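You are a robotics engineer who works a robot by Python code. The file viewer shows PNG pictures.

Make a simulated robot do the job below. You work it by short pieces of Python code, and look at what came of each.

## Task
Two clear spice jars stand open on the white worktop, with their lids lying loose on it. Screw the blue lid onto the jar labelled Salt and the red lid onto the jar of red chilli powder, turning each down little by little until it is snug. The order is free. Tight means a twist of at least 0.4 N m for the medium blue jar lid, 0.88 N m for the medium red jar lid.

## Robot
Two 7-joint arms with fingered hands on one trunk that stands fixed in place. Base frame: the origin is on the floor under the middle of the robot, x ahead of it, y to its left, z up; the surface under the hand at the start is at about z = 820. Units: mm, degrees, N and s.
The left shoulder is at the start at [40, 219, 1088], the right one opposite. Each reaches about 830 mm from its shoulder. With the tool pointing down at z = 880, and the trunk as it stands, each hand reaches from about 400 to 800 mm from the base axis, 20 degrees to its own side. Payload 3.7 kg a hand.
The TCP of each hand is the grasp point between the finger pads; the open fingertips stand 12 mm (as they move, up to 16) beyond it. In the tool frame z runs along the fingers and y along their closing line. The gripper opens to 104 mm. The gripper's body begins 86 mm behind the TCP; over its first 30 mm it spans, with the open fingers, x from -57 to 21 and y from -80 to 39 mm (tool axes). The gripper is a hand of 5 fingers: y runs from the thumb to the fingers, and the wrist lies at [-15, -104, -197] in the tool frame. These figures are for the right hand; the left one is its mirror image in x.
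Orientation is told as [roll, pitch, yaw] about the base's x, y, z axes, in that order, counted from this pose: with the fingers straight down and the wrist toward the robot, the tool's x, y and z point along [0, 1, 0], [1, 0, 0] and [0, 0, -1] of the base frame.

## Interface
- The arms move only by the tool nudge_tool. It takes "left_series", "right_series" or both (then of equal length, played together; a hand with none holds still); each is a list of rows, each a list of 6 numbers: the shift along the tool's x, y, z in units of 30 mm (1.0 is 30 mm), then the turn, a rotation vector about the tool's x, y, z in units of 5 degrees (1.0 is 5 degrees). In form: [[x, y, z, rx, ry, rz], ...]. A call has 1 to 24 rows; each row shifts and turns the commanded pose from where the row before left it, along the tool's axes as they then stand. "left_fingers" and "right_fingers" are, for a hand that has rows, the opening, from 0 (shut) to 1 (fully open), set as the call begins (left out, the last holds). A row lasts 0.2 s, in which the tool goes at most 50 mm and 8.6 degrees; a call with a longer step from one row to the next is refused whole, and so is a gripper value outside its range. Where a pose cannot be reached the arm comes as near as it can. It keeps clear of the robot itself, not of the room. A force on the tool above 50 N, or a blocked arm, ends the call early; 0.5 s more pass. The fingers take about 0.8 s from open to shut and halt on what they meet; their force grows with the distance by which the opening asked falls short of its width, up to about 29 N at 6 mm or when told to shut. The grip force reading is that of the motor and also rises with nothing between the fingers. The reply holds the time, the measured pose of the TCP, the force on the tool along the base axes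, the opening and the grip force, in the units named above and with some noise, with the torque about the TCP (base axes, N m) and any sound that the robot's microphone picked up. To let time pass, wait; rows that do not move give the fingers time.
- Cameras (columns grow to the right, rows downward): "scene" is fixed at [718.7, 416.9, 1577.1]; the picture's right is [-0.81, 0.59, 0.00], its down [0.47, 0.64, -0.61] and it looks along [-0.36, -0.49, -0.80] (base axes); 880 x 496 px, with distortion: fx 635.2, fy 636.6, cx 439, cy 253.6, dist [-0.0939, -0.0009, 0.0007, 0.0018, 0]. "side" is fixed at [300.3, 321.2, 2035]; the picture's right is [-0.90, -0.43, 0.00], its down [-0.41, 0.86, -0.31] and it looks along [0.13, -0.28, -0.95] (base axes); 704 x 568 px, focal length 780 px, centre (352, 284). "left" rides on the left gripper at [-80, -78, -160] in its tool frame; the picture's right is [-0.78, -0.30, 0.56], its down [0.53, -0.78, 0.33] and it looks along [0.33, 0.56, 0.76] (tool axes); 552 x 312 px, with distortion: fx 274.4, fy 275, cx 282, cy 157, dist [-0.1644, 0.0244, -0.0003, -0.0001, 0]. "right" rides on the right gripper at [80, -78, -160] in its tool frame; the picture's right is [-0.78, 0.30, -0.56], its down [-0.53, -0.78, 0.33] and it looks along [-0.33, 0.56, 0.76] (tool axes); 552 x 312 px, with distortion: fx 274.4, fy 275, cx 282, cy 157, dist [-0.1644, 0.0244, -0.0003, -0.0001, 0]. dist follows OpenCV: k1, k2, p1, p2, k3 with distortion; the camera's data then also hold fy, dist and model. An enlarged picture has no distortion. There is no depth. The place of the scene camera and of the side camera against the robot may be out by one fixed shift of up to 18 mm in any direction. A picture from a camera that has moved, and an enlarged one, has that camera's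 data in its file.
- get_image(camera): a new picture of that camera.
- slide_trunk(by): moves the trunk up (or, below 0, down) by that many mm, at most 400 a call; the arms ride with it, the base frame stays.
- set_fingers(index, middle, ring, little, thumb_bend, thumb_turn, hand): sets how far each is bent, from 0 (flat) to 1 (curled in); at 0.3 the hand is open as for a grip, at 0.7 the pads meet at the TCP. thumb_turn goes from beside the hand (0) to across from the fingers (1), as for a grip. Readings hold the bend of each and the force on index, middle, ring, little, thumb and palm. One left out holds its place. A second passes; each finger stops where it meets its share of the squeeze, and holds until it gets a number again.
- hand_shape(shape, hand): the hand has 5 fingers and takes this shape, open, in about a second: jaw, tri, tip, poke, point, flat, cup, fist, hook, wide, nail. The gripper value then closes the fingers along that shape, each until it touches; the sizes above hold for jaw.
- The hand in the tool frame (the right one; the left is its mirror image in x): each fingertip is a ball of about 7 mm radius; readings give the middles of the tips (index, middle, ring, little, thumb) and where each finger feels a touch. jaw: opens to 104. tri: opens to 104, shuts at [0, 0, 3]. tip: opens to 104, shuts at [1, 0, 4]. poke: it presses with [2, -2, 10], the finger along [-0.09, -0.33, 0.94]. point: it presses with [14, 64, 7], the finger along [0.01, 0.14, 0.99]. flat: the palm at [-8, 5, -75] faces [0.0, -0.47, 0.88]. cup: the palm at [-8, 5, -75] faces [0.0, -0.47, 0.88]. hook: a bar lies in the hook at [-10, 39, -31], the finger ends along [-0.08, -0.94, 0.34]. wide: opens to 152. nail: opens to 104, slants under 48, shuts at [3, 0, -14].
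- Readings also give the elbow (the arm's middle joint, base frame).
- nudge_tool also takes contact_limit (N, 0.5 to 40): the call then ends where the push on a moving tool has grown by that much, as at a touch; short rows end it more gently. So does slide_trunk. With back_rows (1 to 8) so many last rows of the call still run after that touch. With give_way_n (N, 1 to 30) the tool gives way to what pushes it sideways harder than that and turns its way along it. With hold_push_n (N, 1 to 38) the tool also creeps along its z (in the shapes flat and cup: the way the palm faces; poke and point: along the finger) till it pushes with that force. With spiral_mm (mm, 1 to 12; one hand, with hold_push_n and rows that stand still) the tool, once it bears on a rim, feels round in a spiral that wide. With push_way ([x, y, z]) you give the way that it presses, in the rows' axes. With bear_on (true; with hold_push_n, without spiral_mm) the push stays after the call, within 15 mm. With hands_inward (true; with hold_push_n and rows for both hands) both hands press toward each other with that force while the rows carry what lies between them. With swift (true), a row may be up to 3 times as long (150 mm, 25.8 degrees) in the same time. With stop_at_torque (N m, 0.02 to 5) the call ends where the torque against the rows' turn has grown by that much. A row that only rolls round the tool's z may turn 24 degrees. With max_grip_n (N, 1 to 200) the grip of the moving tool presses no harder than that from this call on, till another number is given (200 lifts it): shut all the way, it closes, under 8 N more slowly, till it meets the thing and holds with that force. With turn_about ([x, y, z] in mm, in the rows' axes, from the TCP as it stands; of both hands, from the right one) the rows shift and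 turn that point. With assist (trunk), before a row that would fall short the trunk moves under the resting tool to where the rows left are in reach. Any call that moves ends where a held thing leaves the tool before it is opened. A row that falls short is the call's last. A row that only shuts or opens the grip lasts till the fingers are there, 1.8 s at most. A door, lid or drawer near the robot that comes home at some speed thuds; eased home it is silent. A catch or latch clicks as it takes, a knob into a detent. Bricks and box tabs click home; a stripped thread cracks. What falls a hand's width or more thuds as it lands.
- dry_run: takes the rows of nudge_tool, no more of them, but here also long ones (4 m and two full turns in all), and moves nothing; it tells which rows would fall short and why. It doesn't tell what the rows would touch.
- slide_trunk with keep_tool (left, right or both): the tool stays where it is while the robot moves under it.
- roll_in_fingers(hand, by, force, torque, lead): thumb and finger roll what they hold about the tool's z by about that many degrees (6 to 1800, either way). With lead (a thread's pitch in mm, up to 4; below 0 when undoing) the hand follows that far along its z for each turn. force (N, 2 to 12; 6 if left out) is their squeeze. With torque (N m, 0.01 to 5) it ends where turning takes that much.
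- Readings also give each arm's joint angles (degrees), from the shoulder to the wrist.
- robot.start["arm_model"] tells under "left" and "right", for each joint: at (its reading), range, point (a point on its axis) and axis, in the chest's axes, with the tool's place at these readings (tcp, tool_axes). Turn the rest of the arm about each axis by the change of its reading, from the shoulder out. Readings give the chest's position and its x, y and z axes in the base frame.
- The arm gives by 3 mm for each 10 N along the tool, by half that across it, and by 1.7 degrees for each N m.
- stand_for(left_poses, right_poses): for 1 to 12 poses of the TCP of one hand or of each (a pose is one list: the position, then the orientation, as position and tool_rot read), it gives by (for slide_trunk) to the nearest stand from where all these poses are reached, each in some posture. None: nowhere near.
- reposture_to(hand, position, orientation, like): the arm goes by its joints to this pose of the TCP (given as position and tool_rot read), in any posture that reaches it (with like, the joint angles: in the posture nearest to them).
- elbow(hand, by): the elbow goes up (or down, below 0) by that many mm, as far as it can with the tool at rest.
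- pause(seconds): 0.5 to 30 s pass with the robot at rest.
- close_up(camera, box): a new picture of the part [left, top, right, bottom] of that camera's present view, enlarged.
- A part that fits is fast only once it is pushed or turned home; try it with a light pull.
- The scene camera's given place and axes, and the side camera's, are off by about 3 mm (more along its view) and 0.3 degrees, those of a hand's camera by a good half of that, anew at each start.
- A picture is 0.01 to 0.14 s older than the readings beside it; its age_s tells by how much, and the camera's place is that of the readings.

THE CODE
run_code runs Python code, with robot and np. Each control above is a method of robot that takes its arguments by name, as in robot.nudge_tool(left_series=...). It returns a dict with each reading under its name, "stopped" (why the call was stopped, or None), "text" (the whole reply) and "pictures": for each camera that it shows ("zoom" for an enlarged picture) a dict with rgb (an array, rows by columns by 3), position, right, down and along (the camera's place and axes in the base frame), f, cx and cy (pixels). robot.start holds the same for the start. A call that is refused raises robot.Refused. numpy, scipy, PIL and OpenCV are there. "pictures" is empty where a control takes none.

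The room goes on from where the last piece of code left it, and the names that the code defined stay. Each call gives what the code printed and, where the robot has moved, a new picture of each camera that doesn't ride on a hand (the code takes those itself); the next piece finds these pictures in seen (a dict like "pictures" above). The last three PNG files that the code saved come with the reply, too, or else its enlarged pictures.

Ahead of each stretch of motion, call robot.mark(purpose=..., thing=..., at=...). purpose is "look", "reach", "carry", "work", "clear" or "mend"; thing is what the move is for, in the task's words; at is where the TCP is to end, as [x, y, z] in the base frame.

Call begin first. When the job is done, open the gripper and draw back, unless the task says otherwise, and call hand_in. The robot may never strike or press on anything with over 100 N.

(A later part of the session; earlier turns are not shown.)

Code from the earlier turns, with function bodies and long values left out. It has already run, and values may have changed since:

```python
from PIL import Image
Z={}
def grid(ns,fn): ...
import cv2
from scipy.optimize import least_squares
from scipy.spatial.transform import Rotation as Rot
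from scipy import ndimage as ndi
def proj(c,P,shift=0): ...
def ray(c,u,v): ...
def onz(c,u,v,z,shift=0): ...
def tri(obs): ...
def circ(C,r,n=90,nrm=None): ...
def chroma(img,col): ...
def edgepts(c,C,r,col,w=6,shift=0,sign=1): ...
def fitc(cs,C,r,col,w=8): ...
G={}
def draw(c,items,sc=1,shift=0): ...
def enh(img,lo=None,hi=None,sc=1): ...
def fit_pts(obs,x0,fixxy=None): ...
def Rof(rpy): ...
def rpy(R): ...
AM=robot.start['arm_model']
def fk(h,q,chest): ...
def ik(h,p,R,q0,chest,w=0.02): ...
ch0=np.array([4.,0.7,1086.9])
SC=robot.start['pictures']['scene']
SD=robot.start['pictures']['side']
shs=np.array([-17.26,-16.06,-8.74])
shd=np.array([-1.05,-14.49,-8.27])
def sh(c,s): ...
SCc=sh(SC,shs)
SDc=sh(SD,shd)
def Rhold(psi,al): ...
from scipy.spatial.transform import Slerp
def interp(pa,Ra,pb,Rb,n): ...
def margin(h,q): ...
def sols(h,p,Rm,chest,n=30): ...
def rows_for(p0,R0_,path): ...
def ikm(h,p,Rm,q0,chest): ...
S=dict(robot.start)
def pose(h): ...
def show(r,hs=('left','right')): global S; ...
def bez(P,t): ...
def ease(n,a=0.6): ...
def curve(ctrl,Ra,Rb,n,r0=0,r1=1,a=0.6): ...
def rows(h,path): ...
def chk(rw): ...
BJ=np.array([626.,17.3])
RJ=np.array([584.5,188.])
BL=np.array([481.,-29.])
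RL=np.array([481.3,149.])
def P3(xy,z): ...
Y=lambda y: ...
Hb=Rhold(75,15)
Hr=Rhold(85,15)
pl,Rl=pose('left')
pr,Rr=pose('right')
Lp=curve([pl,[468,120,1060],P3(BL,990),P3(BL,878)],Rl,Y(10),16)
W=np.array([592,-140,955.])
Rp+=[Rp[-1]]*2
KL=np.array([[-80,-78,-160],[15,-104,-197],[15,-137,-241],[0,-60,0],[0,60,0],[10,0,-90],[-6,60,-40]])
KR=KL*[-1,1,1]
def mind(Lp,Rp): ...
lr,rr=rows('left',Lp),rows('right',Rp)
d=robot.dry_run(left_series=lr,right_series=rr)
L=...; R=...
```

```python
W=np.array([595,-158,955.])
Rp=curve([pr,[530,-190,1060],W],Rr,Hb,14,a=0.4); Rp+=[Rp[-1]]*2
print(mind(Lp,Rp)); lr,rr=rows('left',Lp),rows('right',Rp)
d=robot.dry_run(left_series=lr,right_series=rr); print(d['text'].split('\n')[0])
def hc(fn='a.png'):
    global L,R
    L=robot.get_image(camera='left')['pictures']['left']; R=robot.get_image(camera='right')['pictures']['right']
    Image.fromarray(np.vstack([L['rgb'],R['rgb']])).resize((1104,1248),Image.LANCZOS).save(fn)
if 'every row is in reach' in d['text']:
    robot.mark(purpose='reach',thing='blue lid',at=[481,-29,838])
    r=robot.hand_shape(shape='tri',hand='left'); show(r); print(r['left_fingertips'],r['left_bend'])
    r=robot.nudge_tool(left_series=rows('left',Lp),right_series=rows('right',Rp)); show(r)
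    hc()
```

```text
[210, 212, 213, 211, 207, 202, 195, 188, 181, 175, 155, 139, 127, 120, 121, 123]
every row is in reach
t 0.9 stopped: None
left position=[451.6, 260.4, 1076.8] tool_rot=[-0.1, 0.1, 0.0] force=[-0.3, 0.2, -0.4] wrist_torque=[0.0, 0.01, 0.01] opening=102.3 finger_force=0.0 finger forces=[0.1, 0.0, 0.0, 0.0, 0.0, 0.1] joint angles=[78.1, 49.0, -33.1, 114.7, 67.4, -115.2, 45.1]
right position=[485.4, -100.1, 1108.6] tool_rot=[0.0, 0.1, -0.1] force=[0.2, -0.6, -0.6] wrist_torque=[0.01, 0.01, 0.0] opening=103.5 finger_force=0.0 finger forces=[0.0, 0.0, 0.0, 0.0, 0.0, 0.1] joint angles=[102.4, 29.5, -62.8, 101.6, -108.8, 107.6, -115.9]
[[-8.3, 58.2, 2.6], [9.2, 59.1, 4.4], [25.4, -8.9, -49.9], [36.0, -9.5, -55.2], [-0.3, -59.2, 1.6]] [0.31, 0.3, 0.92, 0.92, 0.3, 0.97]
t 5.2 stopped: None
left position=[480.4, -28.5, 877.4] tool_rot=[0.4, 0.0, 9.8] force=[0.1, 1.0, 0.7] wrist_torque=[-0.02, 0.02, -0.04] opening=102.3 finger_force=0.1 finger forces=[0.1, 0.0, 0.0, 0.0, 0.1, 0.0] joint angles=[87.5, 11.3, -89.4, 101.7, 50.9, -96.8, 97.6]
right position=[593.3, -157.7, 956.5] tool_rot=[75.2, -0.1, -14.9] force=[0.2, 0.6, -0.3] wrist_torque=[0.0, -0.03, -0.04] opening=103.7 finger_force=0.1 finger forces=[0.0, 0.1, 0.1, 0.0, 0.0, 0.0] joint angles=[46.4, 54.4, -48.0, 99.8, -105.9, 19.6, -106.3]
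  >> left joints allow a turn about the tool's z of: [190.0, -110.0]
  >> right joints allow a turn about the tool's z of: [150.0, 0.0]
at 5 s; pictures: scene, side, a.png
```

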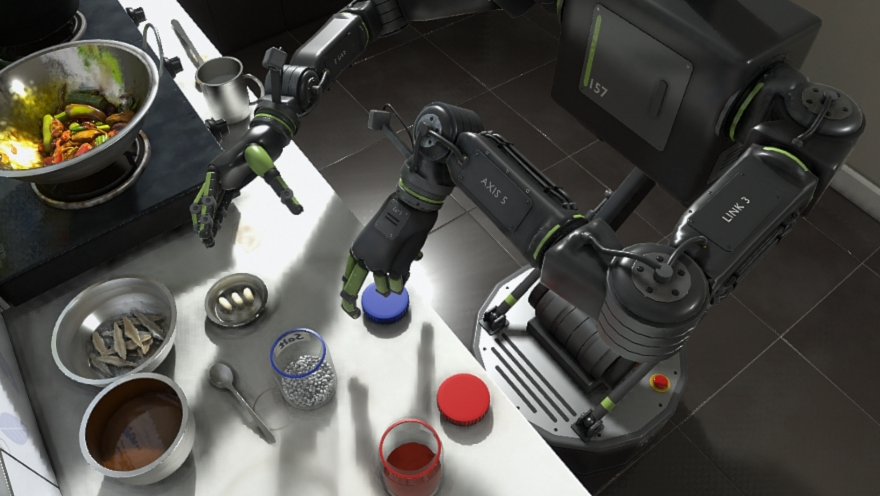

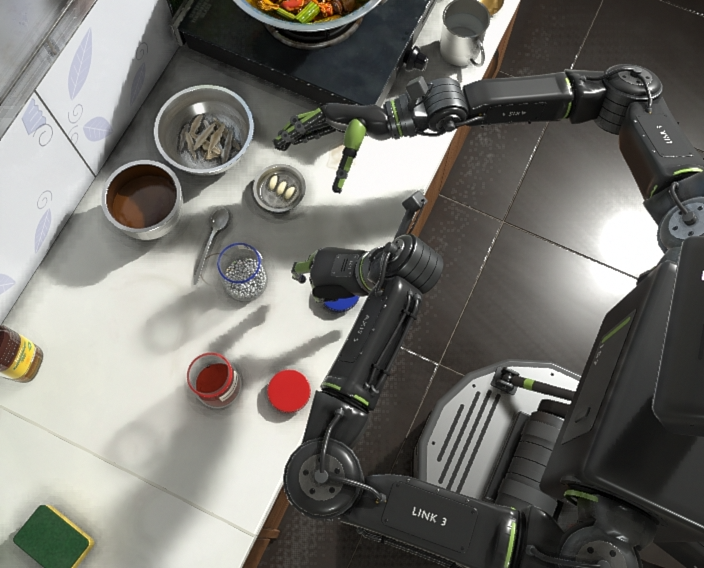

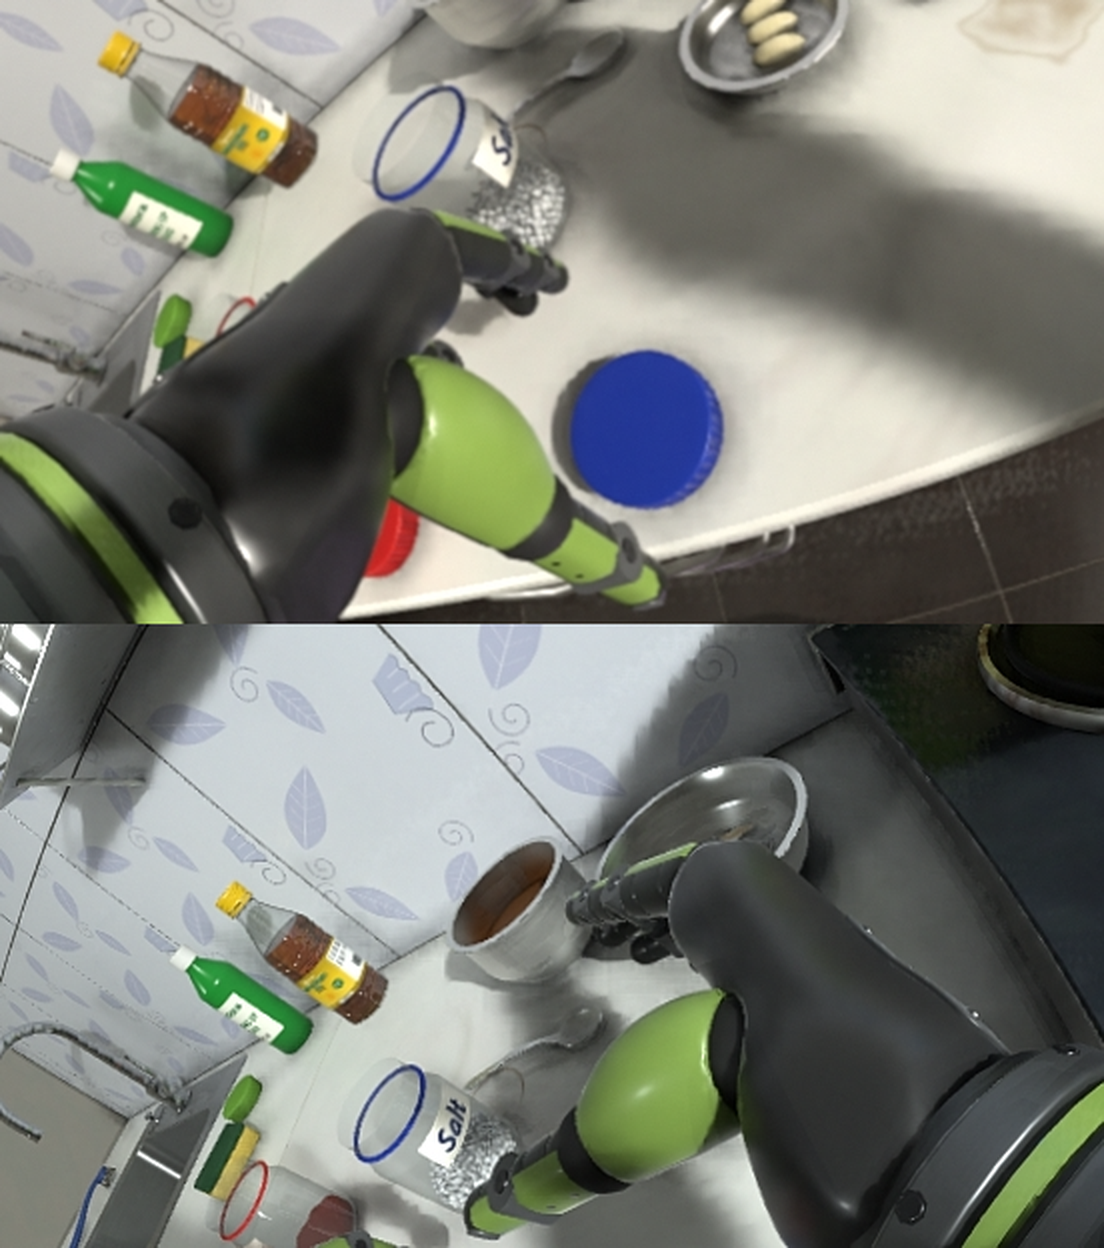

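```python
def zoom(cam,C,r,pad=1.25,h=0):
    c={'left':L,'right':R,'scene':SCc,'side':SDc}[cam]
    p=proj(c,np.vstack([circ(C,r),circ(np.array(C)+[0,0,h],r)])); m=(p.max(0)+p.min(0))/2; w=(p.max(0)-p.min(0))/2*pad
    H,Wd=c['rgb'].shape[:2]
    b=[int(max(0,m[0]-w[0])),int(max(0,m[1]-w[1])),int(min(Wd,m[0]+w[0])),int(min(H,m[1]+w[1]))]
    z=robot.close_up(camera=cam,box=b)['pictures']['zoom']
    if cam=='scene': z=sh(z,shs)
    if cam=='side': z=sh(z,shd)
    return z
Z['bl_L2']=zoom('left',P3(BL,838),33,h=-16); Z['bj_L2']=zoom('left',P3(BJ,910),35,h=15); Z['bj_R2']=zoom('right',P3(BJ,910),35,h=15); Z['rj_R2']=zoom('right',P3(RJ,910),35,h=15)
print(fitc([Z['bj_L2'],Z['bj_R2']],P3(BJ,910),32.6,'b',w=14))
print(fitc([Z['bj_L2'],Z['bj_R2'],Z['bj_L'],Z['bj_R']],P3(BJ,910),32.6,'b',w=14))
print(fitc([Z['rj_R2'],Z['rj_L'],Z['rj_R']],P3(RJ,909),32.6,'r',w=14))
ims=[draw(Z['bl_L2'],[(circ(P3(BL,838),32.4),(0,255,0)),(circ(P3(BL,822),32.6),(255,255,0))],1.6),
draw(Z['bj_L2'],[(circ(G['bj'][0],32.6),(0,255,0)),(circ(P3(BJ,924),29.7),(255,255,0))],1.6),
draw(Z['bj_R2'],[(circ(G['bj'][0],32.6),(0,255,0)),(circ(P3(BJ,924),29.7),(255,255,0))],1.6),
draw(Z['rj_R2'],[(circ(G['rj'][0],32.6),(0,255,0)),(circ(P3(RJ,924),29.7),(255,255,0))],1.6)]
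Image.fromarray(np.vstack([np.hstack(ims[:2]),np.hstack(ims[2:])])).save('a.png')
```

```text
(array([626.37,  14.41, 908.63]), np.float64(33.003345987669), np.float64(0.27823028605521216))
(array([628.05,  16.65, 907.33]), np.float64(33.24725399116464), np.float64(0.5090825476851464))
(array([585.34, 188.56, 907.46]), np.float64(33.176101964894954), np.float64(0.5789693922054582))
at 5 s; pictures: a.png
```

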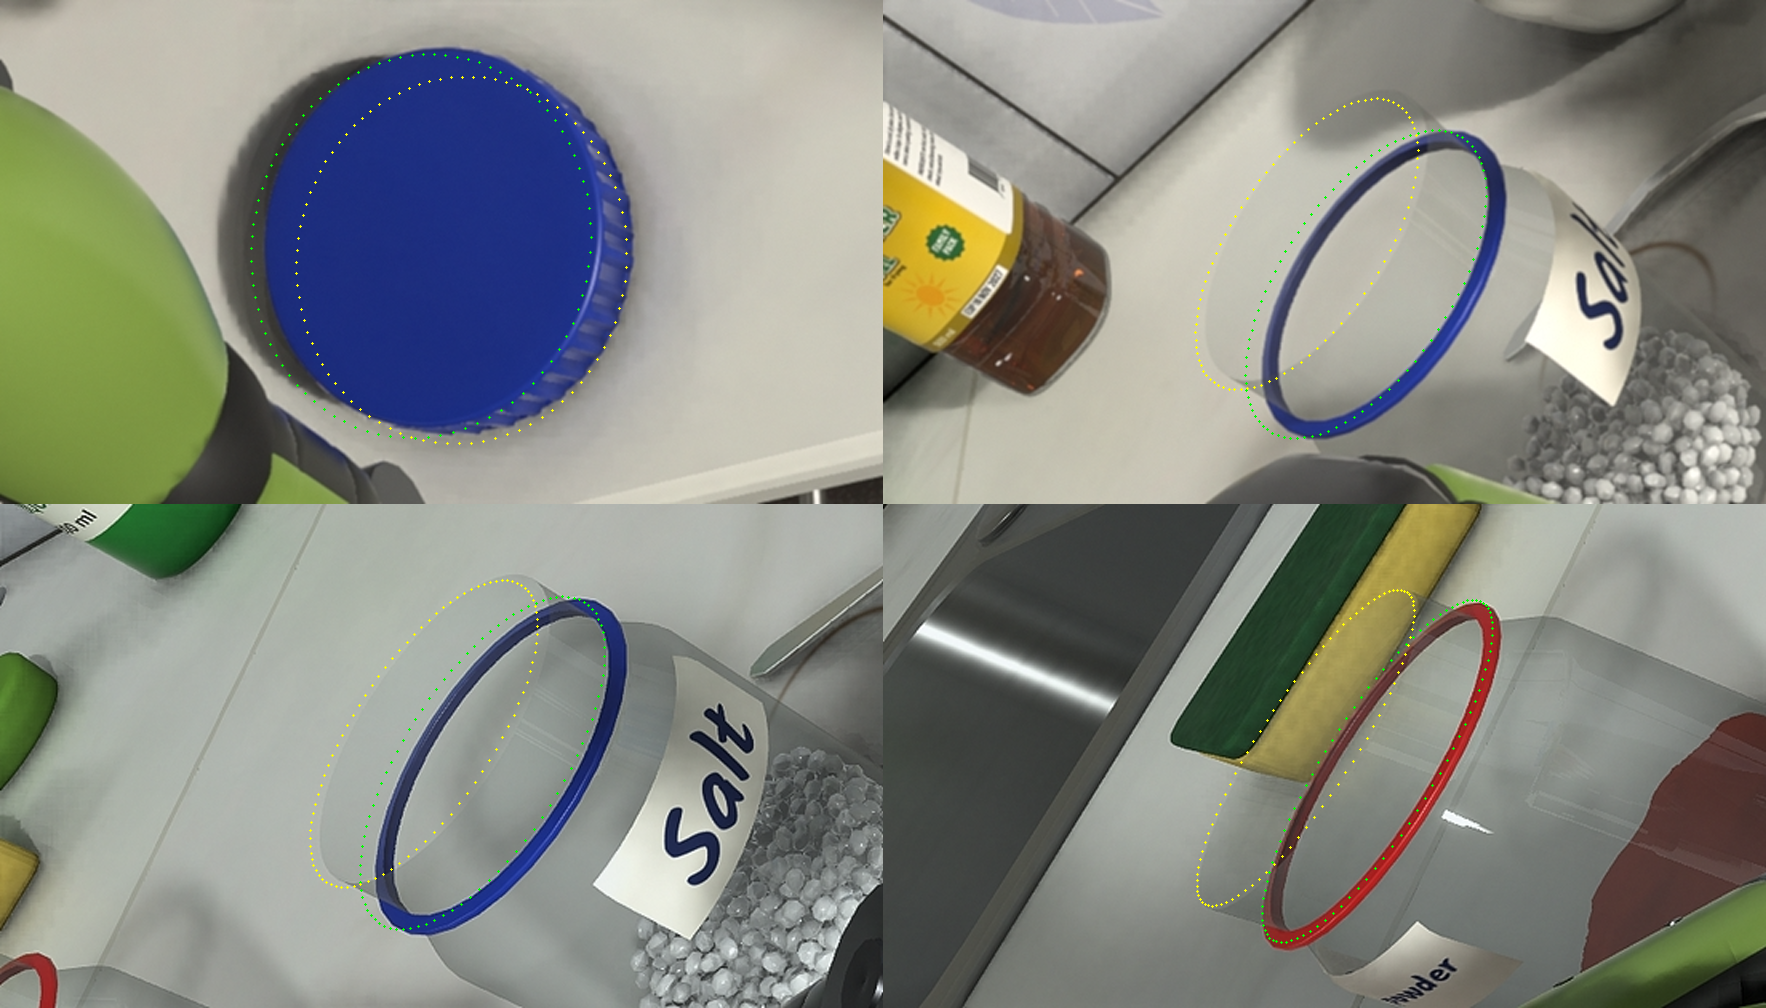

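```python
def adj(c,x):
    B=np.c_[c['right'],c['down'],c['along']]; U,_,Vt=np.linalg.svd(B); B=U@Vt
    B2=B@Rot.from_rotvec(np.radians(x[:3])).as_matrix(); d=dict(c)
    d['right'],d['down'],d['along']=B2.T; d['position']=c['position']+B@x[3:6]; return d
def rays(c,E):
    return c['along']+((E[:,0]-c['cx'])/c['f'])[:,None]*c['right']+((E[:,1]-c['cy'])/c['f'])[:,None]*c['down']
def sil_res(c,E,C,r,h,nrm=(0,0)):
    # distance of each ray from the silhouette of a cylinder (top centre C, height h)
    D=rays(c,E); o=c['position']-C
    if nrm[0] or nrm[1]:
        Q=Rot.from_rotvec(np.radians([nrm[0],nrm[1],0])).as_matrix(); D=D@Q; o=o@Q
    a=o[:2]+D[:,:2]*((0-o[2])/D[:,2])[:,None]; b=o[:2]+D[:,:2]*((-h-o[2])/D[:,2])[:,None]
    t=np.clip(-(a*(b-a)).sum(1)/((b-a)**2).sum(1),0,1); p=a+(b-a)*t[:,None]; n=np.linalg.norm(p,axis=1)
    # foreshortening
    u=p/n[:,None]; sl=(D[:,:2]*u).sum(1)/abs(D[:,2])
    return (n-r)/np.sqrt(1+sl**2)
def sil_pts(c,C,r,h,col,w=10,nrm=(0,0),thr=0.012):
    nv=np.radians([nrm[0],nrm[1],0]); ax=Rot.from_rotvec(nv).apply([0,0,1])
    P=proj(c,np.vstack([circ(C,r,180,nv),circ(C-h*ax,r,180,nv)])).astype(np.float32)
    Hh=cv2.convexHull(P)[:,0].astype(float); Hh=np.vstack([Hh,Hh[:1]]); s=np.r_[0,np.cumsum(np.linalg.norm(np.diff(Hh,axis=0),axis=1))]
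    t=np.linspace(0,s[-1],100,endpoint=False); p=np.c_[np.interp(t,s,Hh[:,0]),np.interp(t,s,Hh[:,1])]
    tg=np.roll(p,-1,0)-np.roll(p,1,0); n=np.c_[tg[:,1],-tg[:,0]]; n/=np.linalg.norm(n,axis=1)[:,None]; n*=np.sign(((p-p.mean(0))*n).sum(1))[:,None]
    a=c['rgb'].astype(float); ch=(a[...,2]-(a[...,0]+a[...,1])/2) if col=='b' else (a[...,0]-(a[...,2]+a[...,1])/2)
    ch=ndi.gaussian_filter(ch,0.7); ss=np.arange(-w,w+.01,.25); out=[]
    for a_,b in zip(p,n):
        xy=a_+ss[:,None]*b
        if xy.min()<1 or xy[:,0].max()>ch.shape[1]-2 or xy[:,1].max()>ch.shape[0]-2: continue
        v=ndi.map_coordinates(ch,[xy[:,1]-.5,xy[:,0]-.5],order=1); g=-np.gradient(v); i=g.argmax()
        if g[i]>1.2 and 4<i<len(ss)-5 and v[min(i+14,len(v)-1)]<20 and v[max(i-8,0)]>20: out.append(xy[i])
    return np.array(out).reshape(-1,2)
OB=['bj','rj','bl','rl']; CAMS=['L','R','sc','sd']
def camof(n): return n.split('_')[1].rstrip('0123456789')
x0=np.r_[626.5,15.5,909, 585,188,909, 481,-29,836, 481.3,149,836, 32.7,2.5,32.6,16, np.zeros(24)]
x0[16+12+3:16+18]=np.c_[SC['right'],SC['down'],SC['along']].T@shs; x0[16+18+3:]=np.c_[SD['right'],SD['down'],SD['along']].T@shd
xc0=x0.copy()
def unpack(x,n):
    o=n[:2]; i=OB.index(o); j=CAMS.index(camof(n))
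    return adj(Z[n],x[16+6*j:22+6*j]),x[3*i:3*i+3],*((x[12],x[13]) if o[1]=='j' else (x[14],x[15]))
def bundle(x,names,its=(14,7,5)):
    for w in its:
        E={n:sil_pts(*unpack(x,n),n[0],w) for n in names}
        def res(x):
            out=[]
            for n in names:
                c,C,r,h=unpack(x,n); out.append(sil_res(c,E[n],C,r,h)/0.35/np.sqrt(max(len(E[n]),8)/8))
            pr=[x[16:19]/.17,x[19:22]/1.7,x[22:25]/.17,x[25:28]/1.7,x[28:31]/.3,x[34:37]/.3]
            a=np.c_[SC['right'],SC['down'],SC['along']]@x[31:34]; b=np.c_[SD['right'],SD['down'],SD['along']]@x[37:40]
            pr+=[(a-b)/8,(a+b)/2/15,[(x[8]-x[11])/.5,(x[2]-x[5])/1]]
            return np.concatenate(out+pr)
        o=least_squares(res,x,loss='soft_l1',f_scale=1.0); x=o.x
    for n in names:
        c,C,r,h=unpack(x,n); e=sil_res(c,E[n],C,r,h); print(n,len(e),np.median(abs(e)).round(2),end=' | ')
    return x,np.sqrt(np.diag(np.linalg.pinv(o.jac.T@o.jac)))
names=list(Z.keys())
X,sg=bundle(x0,names)
print();print(X[:12].reshape(4,3),X[12:16],X[16:].reshape(4,6),sg[:16],sep='\n')
```

```text
bj_sc 100 0.12 | rj_sc 66 0.05 | bl_sc 79 0.07 | rl_sc 74 0.09 | bj_sd 100 0.07 | rj_sd 64 0.06 | bl_sd 85 0.08 | rl_sd 69 0.06 | bj_L 100 0.14 | rj_L 73 0.09 | bl_L 70 0.09 | rl_L 72 0.07 | bj_R 100 0.11 | rj_R 76 0.09 | bl_R 82 0.08 | rl_R 69 0.06 | bl_L2 100 0.1 | bj_L2 100 0.13 | bj_R2 100 0.14 | rj_R2 83 0.1 | 
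[[629.52  18.16 907.15]
 [586.04 190.23 907.68]
 [482.62 -28.9  833.21]
 [482.45 151.08 833.29]]
[32.83  1.44 32.93 13.51]
[[ -0.21  -0.27   0.07   0.51  -0.03   0.04]
 [  0.11  -0.03  -0.08   0.17  -0.72  -0.2 ]
 [ -0.05  -0.24  -0.26   7.11 -10.76  17.93]
 [  0.2   -0.24  -0.1   10.95  -4.24   7.38]]
[1.21 0.57 0.45 1.3  0.62 0.61 1.27 0.64 0.58 1.36 0.66 0.66 0.07 0.23 0.08 0.56]
at 5 s; pictures: none, as the robot has not moved
```

```python
BJ,RJ,BL,RL=[X[3*i:3*i+2].copy() for i in range(4)]
XL,XR=X[16:22].copy(),X[22:28].copy()
pl,Rl=pose('left')
Lp=curve([pl,P3(BL,860),P3(BL,836.8)],Rl,Y(10),5,a=0.8)
r=robot.nudge_tool(left_series=rows('left',Lp),left_fingers=0.8); show(r,['left']); print(r['left_fingertips'])
```

```text
t 6.6 stopped: None
left position=[482.3, -30.9, 837.7] tool_rot=[-0.2, 0.1, 10.2] force=[0.0, 0.1, 0.0] wrist_torque=[-0.02, 0.01, -0.01] opening=85.4 finger_force=0.0 finger forces=[0.1, 0.1, 0.0, 0.1, 0.0, 0.1] joint angles=[83.3, 11.0, -92.1, 100.3, 46.4, -93.9, 99.2]
  >> left joints allow a turn about the tool's z of: [190.0, -110.0]
[[-8.9, 48.3, 3.1], [8.6, 49.4, 5.5], [25.2, -7.5, -54.2], [36.9, -8.3, -60.6], [0.0, -49.9, 3.3]]
at 7 s; pictures: scene, side
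```

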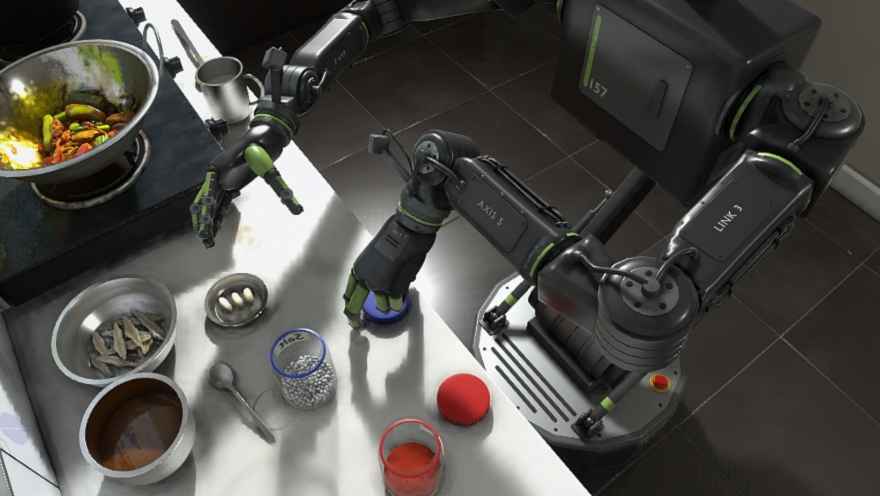

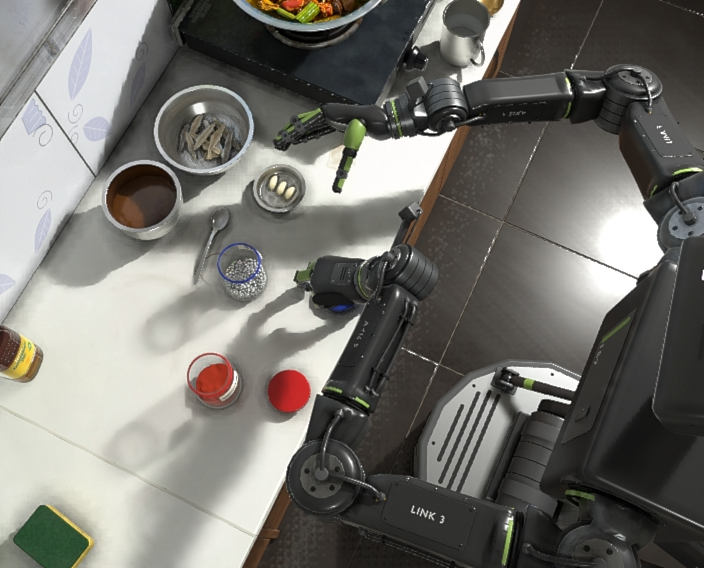

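```python
pl,Rl=pose('left')
Lp=curve([pl,P3(BL,834.2)],Rl,Y(10),2)
r=robot.nudge_tool(left_series=rows('left',Lp),contact_limit=4); show(r,['left'])
if abs(r['left_force'][2])<3 and np.linalg.norm(np.array(r['left_position'][:2])-BL)<1.6:
    r=robot.nudge_tool(left_series=[[0]*6],left_fingers=0.0); show(r,['left']); print(r['left_fingertips']); print(r['text'])
    hc()
```

```text
t 7.3 stopped: None
left position=[481.8, -28.2, 835.7] tool_rot=[-0.2, 0.1, 10.2] force=[-0.5, -0.5, -0.4] wrist_torque=[-0.01, -0.02, -0.02] opening=85.4 finger_force=0.2 finger forces=[0.0, 0.0, 0.1, 0.0, 0.1, 0.0] joint angles=[83.0, 11.3, -92.3, 100.4, 46.0, -93.6, 99.2]
  >> left joints allow a turn about the tool's z of: [190.0, -110.0]
t 8.8 stopped: None
left position=[481.8, -28.0, 835.8] tool_rot=[-0.2, 0.1, 10.2] force=[-0.6, -0.1, 0.4] wrist_torque=[0.0, -0.02, -0.01] opening=63.2 finger_force=24.8 finger forces=[1.1, 0.4, 0.1, 0.1, 1.5, 0.0] joint angles=[83.0, 11.4, -92.3, 100.4, 46.0, -93.6, 99.2]
  >> left joints allow a turn about the tool's z of: [190.0, -110.0]
[[-9.4, 35.3, 4.1], [9.2, 35.6, 3.6], [25.2, -7.5, -54.2], [36.7, -7.5, -61.7], [0.4, -41.8, 3.1]]
time: 8.8
left_position: [481.8, -28.0, 835.8]
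left_tool_rot: [-0.2, 0.1, 10.2]
left_force: [-0.6, -0.1, 0.4]
left_mean force: [-0.19, -0.05, 0.15]
left_wrist_torque: [0.0, -0.02, -0.01]
left_opening: 63.2
left_finger_force: 24.8
left_shape: tri
left_bend: [0.48, 0.49, 0.95, 0.96, 0.43, 0.99]
left_finger forces: [1.1, 0.4, 0.1, 0.1, 1.5, 0.0]
left_fingertips: [[-9.4, 35.3, 4.1], [9.2, 35.6, 3.6], [25.2, -7.5, -54.2], [36.7, -7.5, -61.7], [0.4, -41.8, 3.1]]
left_touch: [[-6.9, 29.6, 2.5], [7.5, 28.3, 2.1], -, -, [-1.0, -35.6, 4.0]]
left_joint angles: [83.0, 11.4, -92.3, 100.4, 46.0, -93.6, 99.2]
left_elbow: [351.1, 259.1, 1046.8]
right_position: [593.4, -157.8, 956.3]
right_tool_rot: [75.2, -0.1, -14.9]
right_force: [-0.5, 0.4, 0.6]
right_mean force: [0.03, -0.17, -0.04]
right_wrist_torque: [-0.02, 0.03, -0.03]
right_opening: 103.7
right_finger_force: 0.0
right_shape: jaw
right_bend: [0.3, 0.3, 0.3, 0.3, 0.3, 0.97]
right_finger forces: [0.0, 0.1, 0.0, 0.0, 0.0, 0.1]
right_fingertips: [[5.5, 57.6, 2.5], [-10.5, 59.0, 4.0], [-27.9, 58.9, 0.1], [-43.2, 57.1, -19.1], [-0.1, -58.9, 2.6]]
right_joint angles: [46.4, 54.4, -48.0, 99.8, -105.8, 19.6, -106.3]
right_elbow: [190.8, -470.1, 963.2]
left joints allow a turn about the tool's z of: [190.0, -110.0]
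trunk travel left (down, up): [-325.0, 146.0]
chest position: [2.8, -1.0, 1087.2]
chest axes: [[1.0, 0.0, -0.0021], [0.0, 1.0, 0.0015], [0.0021, -0.0015, 1.0]]
at 9 s; pictures: scene, side, a.png
```

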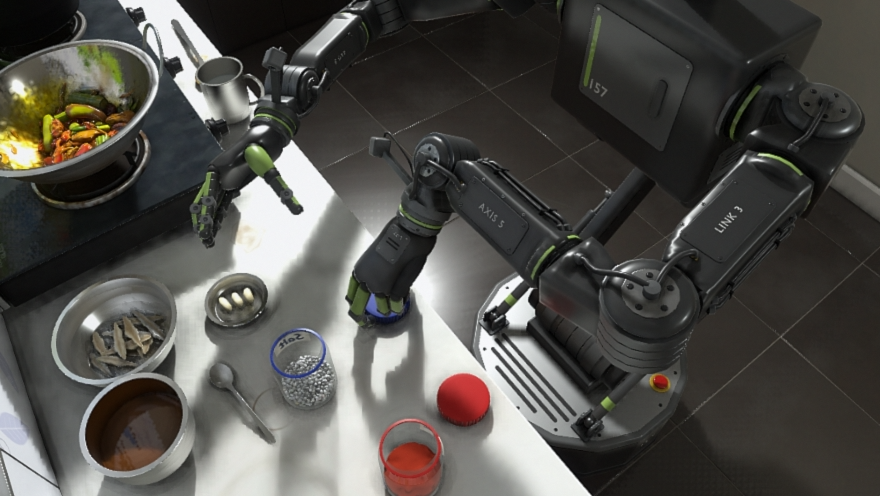

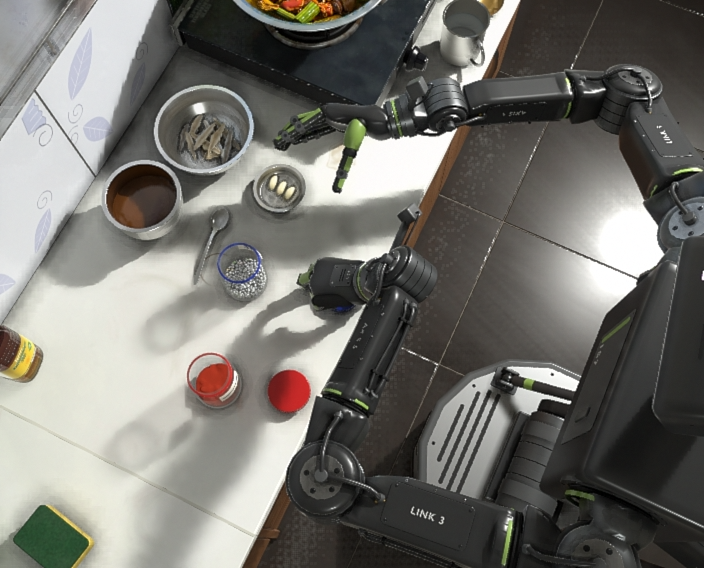

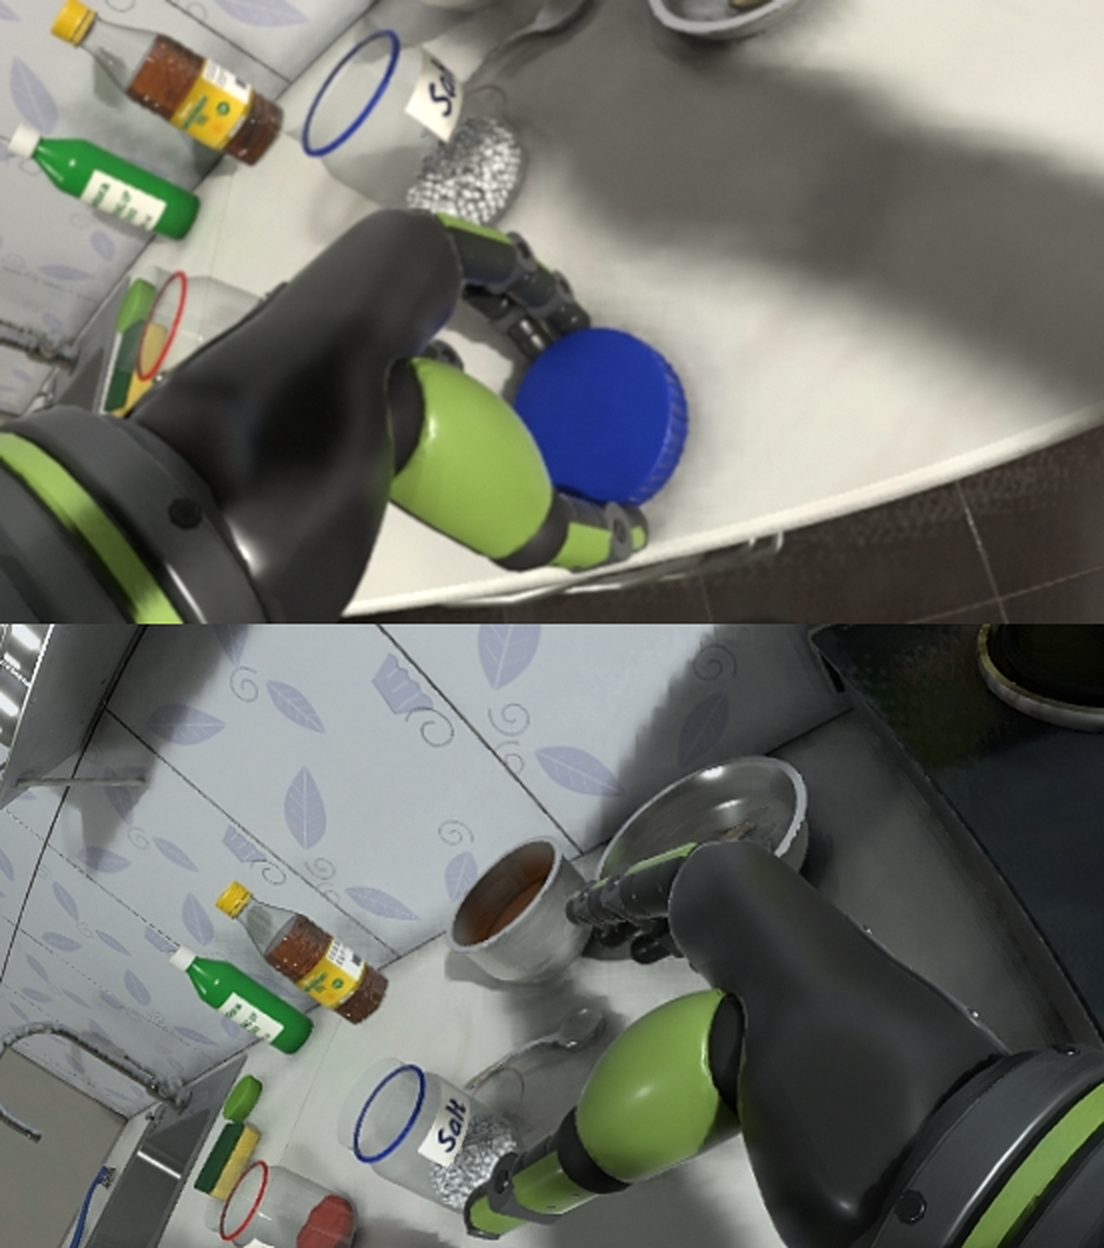

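```python
g=robot.get_image(camera='left'); print(g['text'][:600])
def zl(cam,C,r,pad=1.3,h=0):
    z=zoom(cam,C,r,pad,h)
    if cam=='left': return adj(z,XL)
    if cam=='right': return adj(z,XR)
    if cam=='scene': return adj(sh(z,-shs),X[28:34])
    return adj(sh(z,-shd),X[34:40])
def fitlid(cs,C,col,r=32.93,h=13.5,tilt=True,w0=14,nrm=(0,0)):
    x=np.r_[C,nrm]
    for w in (w0,7,4):
        E=[sil_pts(c,x[:3],r,h,col,w,x[3:]) for c in cs]
        f=lambda x:np.concatenate([sil_res(c,e,x[:3],r,h,x[3:]) for c,e in zip(cs,E)]+[(x[3:]-nrm)*(0.02 if tilt else 100)])
        o=least_squares(f,x+[0,0,0,1e-3,1e-3],loss='soft_l1',f_scale=.15); x=o.x
    return x,[len(e) for e in E],np.median(abs(o.fun)).round(2),E
z1=zl('left',P3(BL,833),45,h=-14); z2=zl('scene',P3(BL,833),50,h=-14)
x,n,m,E=fitlid([z1,z2],P3(BL,833.3)-[3,0,0],'b',w0=20); print(x,n,m)
def ov(c,x,sc=1.0,r=32.93,h=13.5):
    nv=np.radians([x[3],x[4],0]); ax=Rot.from_rotvec(nv).apply([0,0,1])
    return draw(c,[(circ(x[:3],r,60,nv),(0,255,0)),(circ(x[:3]-h*ax,r,60,nv),(255,255,0))],sc)
Image.fromarray(ov(z1,x,2)).save('a.png');Image.fromarray(ov(z2,x)).save('b.png')
```

```text
taken
[478.65 -32.57 841.23  -3.09   4.03] [62, 7] 0.17
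at 9 s; pictures: a.png, b.png
```

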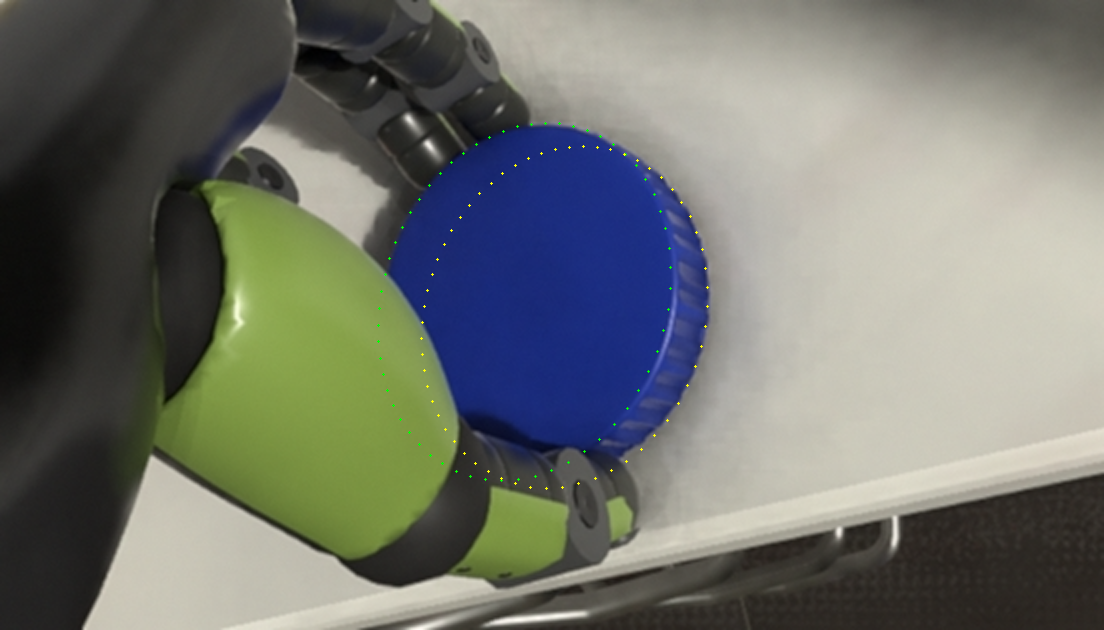

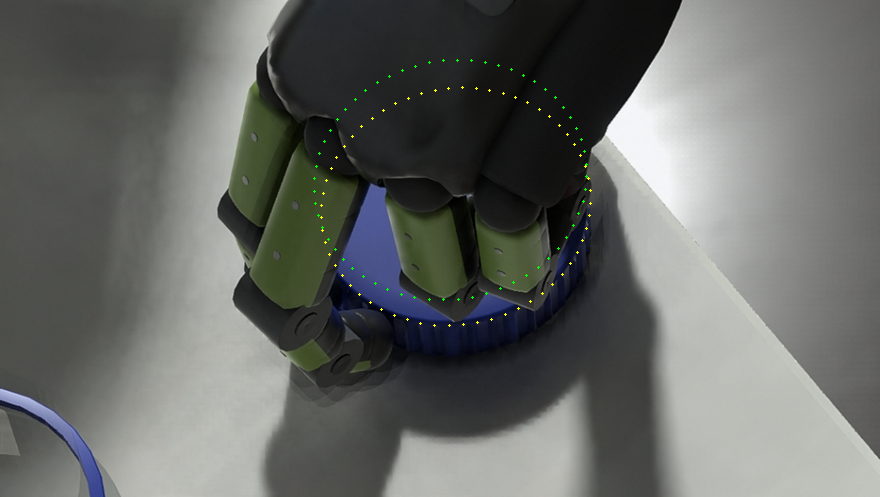

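```python
def circ_res(c,E,C,r,dz,nrm):
    return sil_res(c,np.array(E,float),C+Rot.from_rotvec(np.radians([nrm[0],nrm[1],0])).apply([0,0,dz]),r,1e-3,nrm)
Image.fromarray(np.clip((z2['rgb']/255.)**0.55*255,0,255).astype(np.uint8)[130:420,280:640]).resize((1440,1160),Image.LANCZOS).save('b.png')
E1=E[0]
top1=np.array([(668,212),(676,260),(675,310),(660,365),(630,415)])/2
top2=[(345,288),(375,311),(410,321),(500,315),(548,280)]; bot2=[(410,350),(445,354),(490,347),(535,327),(570,295),(589,255)]
def f(x): return np.concatenate([sil_res(z1,E1,x[:3],32.93,x[5],x[3:5])*.4,circ_res(z1,top1,x[:3],32.4,0,x[3:5]),circ_res(z2,top2,x[:3],32.4,0,x[3:5]),circ_res(z2,bot2,x[:3],32.93,-x[5],x[3:5])])
o=least_squares(f,[480,-29,835,.1,.1,14],loss='soft_l1',f_scale=.2); print(o.x,abs(o.fun).max()); x=o.x
Image.fromarray(np.vstack([ov(z1,x,1.595,h=x[5])[:,:880],ov(z2,x,h=x[5])])).save('a.png')
```

```text
[481.66 -30.1  832.79   1.12  -0.77  13.19] 1.1284470635491433
at 9 s; pictures: b.png, a.png
```

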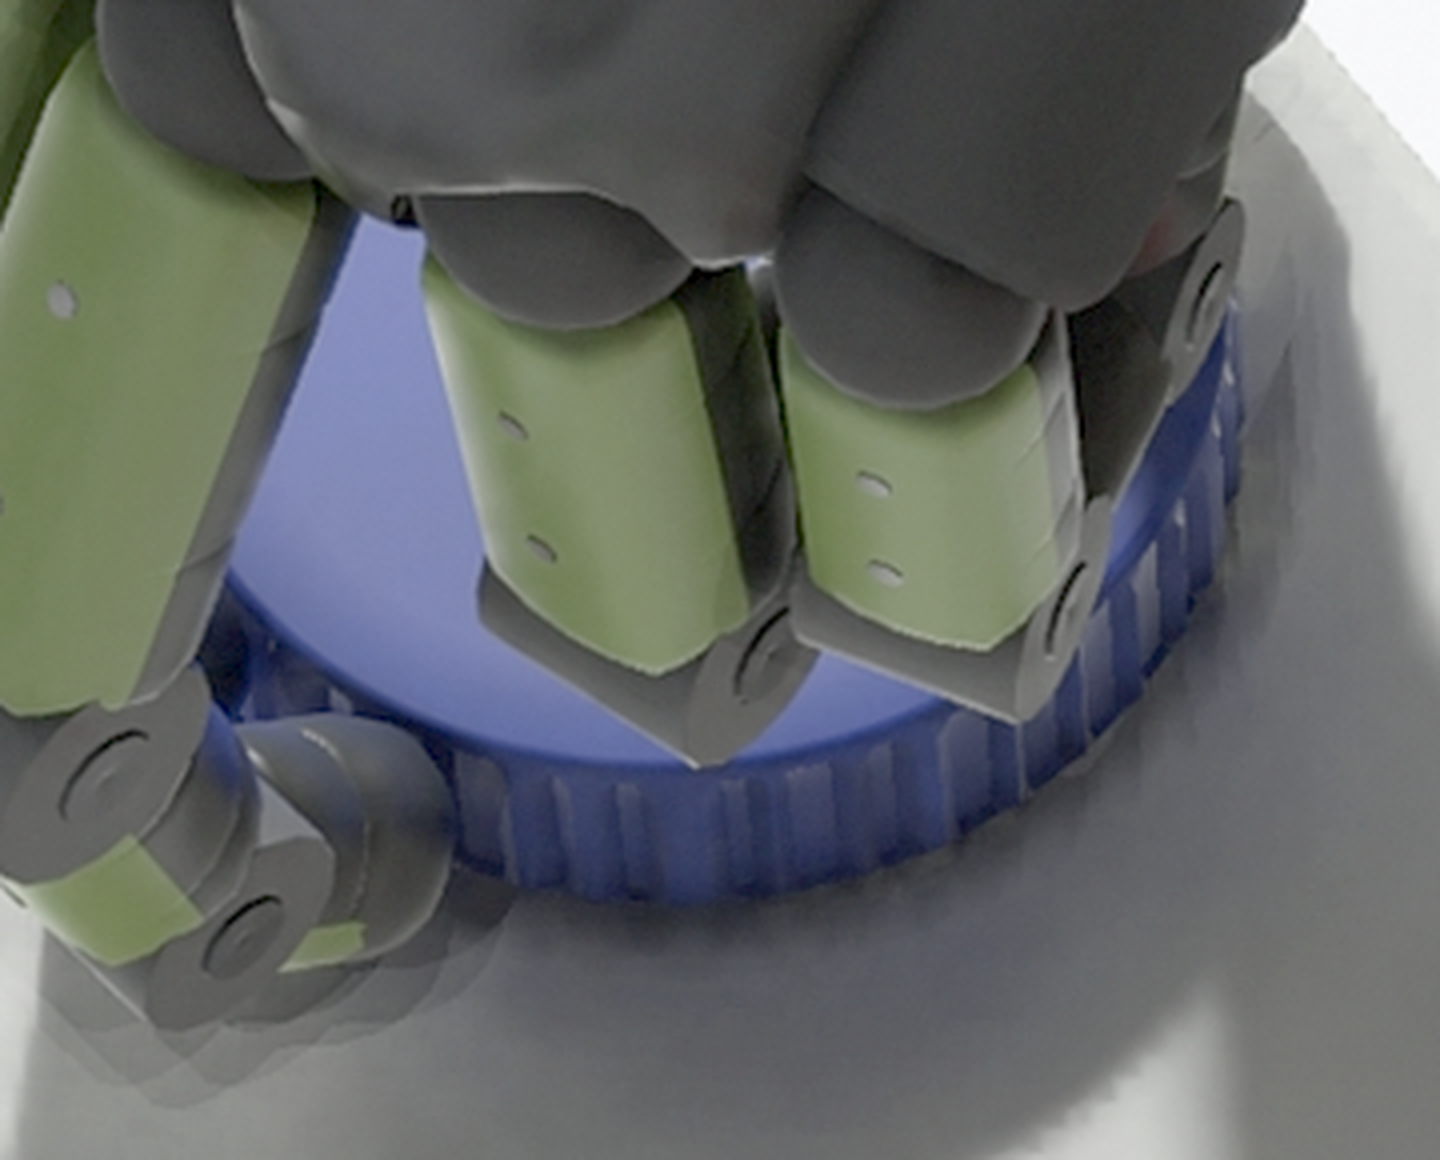

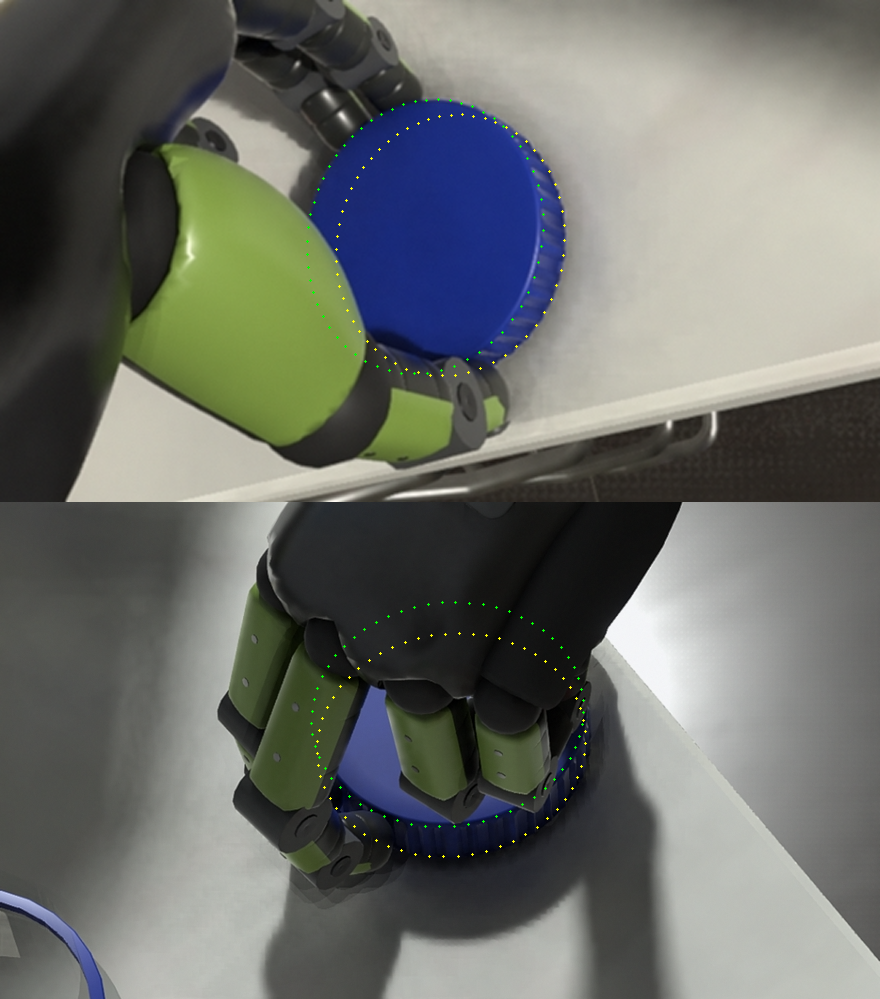

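```python
robot.mark(purpose='mend',thing='blue lid',at=[482,-30,832])
pl,Rl=pose('left')
Lp=[(pl,Rl)]+curve([pl,[482.0,-29.3,830.3]],Rl,Y(10),4,a=0)
r=robot.nudge_tool(left_series=rows('left',Lp),left_fingers=0.68,contact_limit=2.5); show(r,['left']); print(r['left_fingertips'],r.get('left_touch'))
```

```text
t 10.9 stopped: stopped in row 5 (left hand): the force on the tool changed by as much as was asked; the commanded pose now lies on the row's line, as far along as the tool got
left position=[483.5, -28.6, 832.9] tool_rot=[0.3, -0.3, 9.7] force=[0.6, -0.7, 2.1] wrist_torque=[0.03, -0.07, -0.04] opening=72.0 finger_force=0.0 finger forces=[0.0, 1.6, 0.1, 0.0, 0.0, 0.0] joint angles=[82.7, 11.1, -92.7, 100.2, 45.3, -93.4, 98.9]
  >> left joints allow a turn about the tool's z of: [190.0, -110.0]
  >> stopped in row 5 (left hand): the force on the tool changed by as much as was asked; the commanded pose now lies on the row's line, as far along as the tool got
[[-8.8, 41.9, 3.5], [8.4, 43.2, 4.0], [25.2, -7.5, -54.2], [36.7, -7.5, -61.7], [0.4, -43.9, 3.1]] [None, [10.6, 43.0, 12.0], None, None, None]
at 11 s; pictures: scene, side
```

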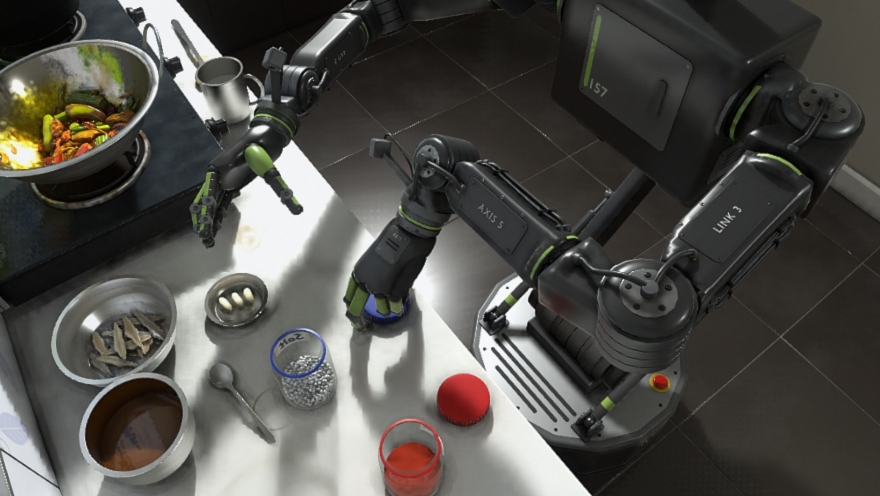

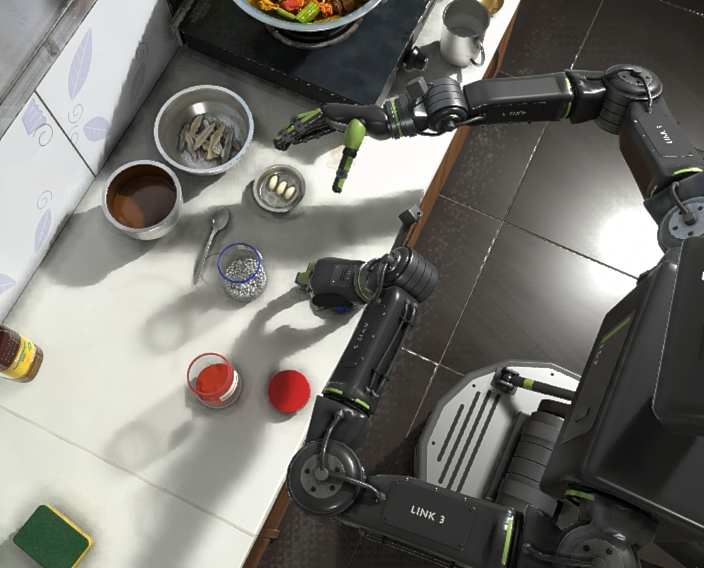

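```python
r=robot.nudge_tool(left_series=[[0]*6]*2,left_fingers=0.0); show(r,['left']); print(r['left_fingertips'],r.get('left_touch'),r['left_bend'])
```

```text
t 12.2 stopped: None
left position=[483.0, -28.4, 832.6] tool_rot=[0.4, -0.2, 9.6] force=[-1.1, 0.1, 1.5] wrist_torque=[0.01, 0.07, 0.01] opening=58.6 finger_force=29.2 finger forces=[6.5, 6.4, 0.0, 0.0, 14.3, 0.0] joint angles=[82.7, 11.1, -92.7, 100.3, 45.4, -93.4, 98.9]
  >> left joints allow a turn about the tool's z of: [190.0, -110.0]
[[-8.7, 35.0, 3.5], [8.8, 34.2, 4.1], [24.8, -6.4, -56.9], [35.7, -7.8, -62.8], [0.0, -39.5, 2.6]] [[-7.5, 30.3, 3.9], [7.0, 29.6, 3.3], None, None, [-1.2, -35.1, 3.5]] [0.49, 0.49, 0.96, 0.97, 0.46, 0.99]
at 12 s; pictures: scene, side
```

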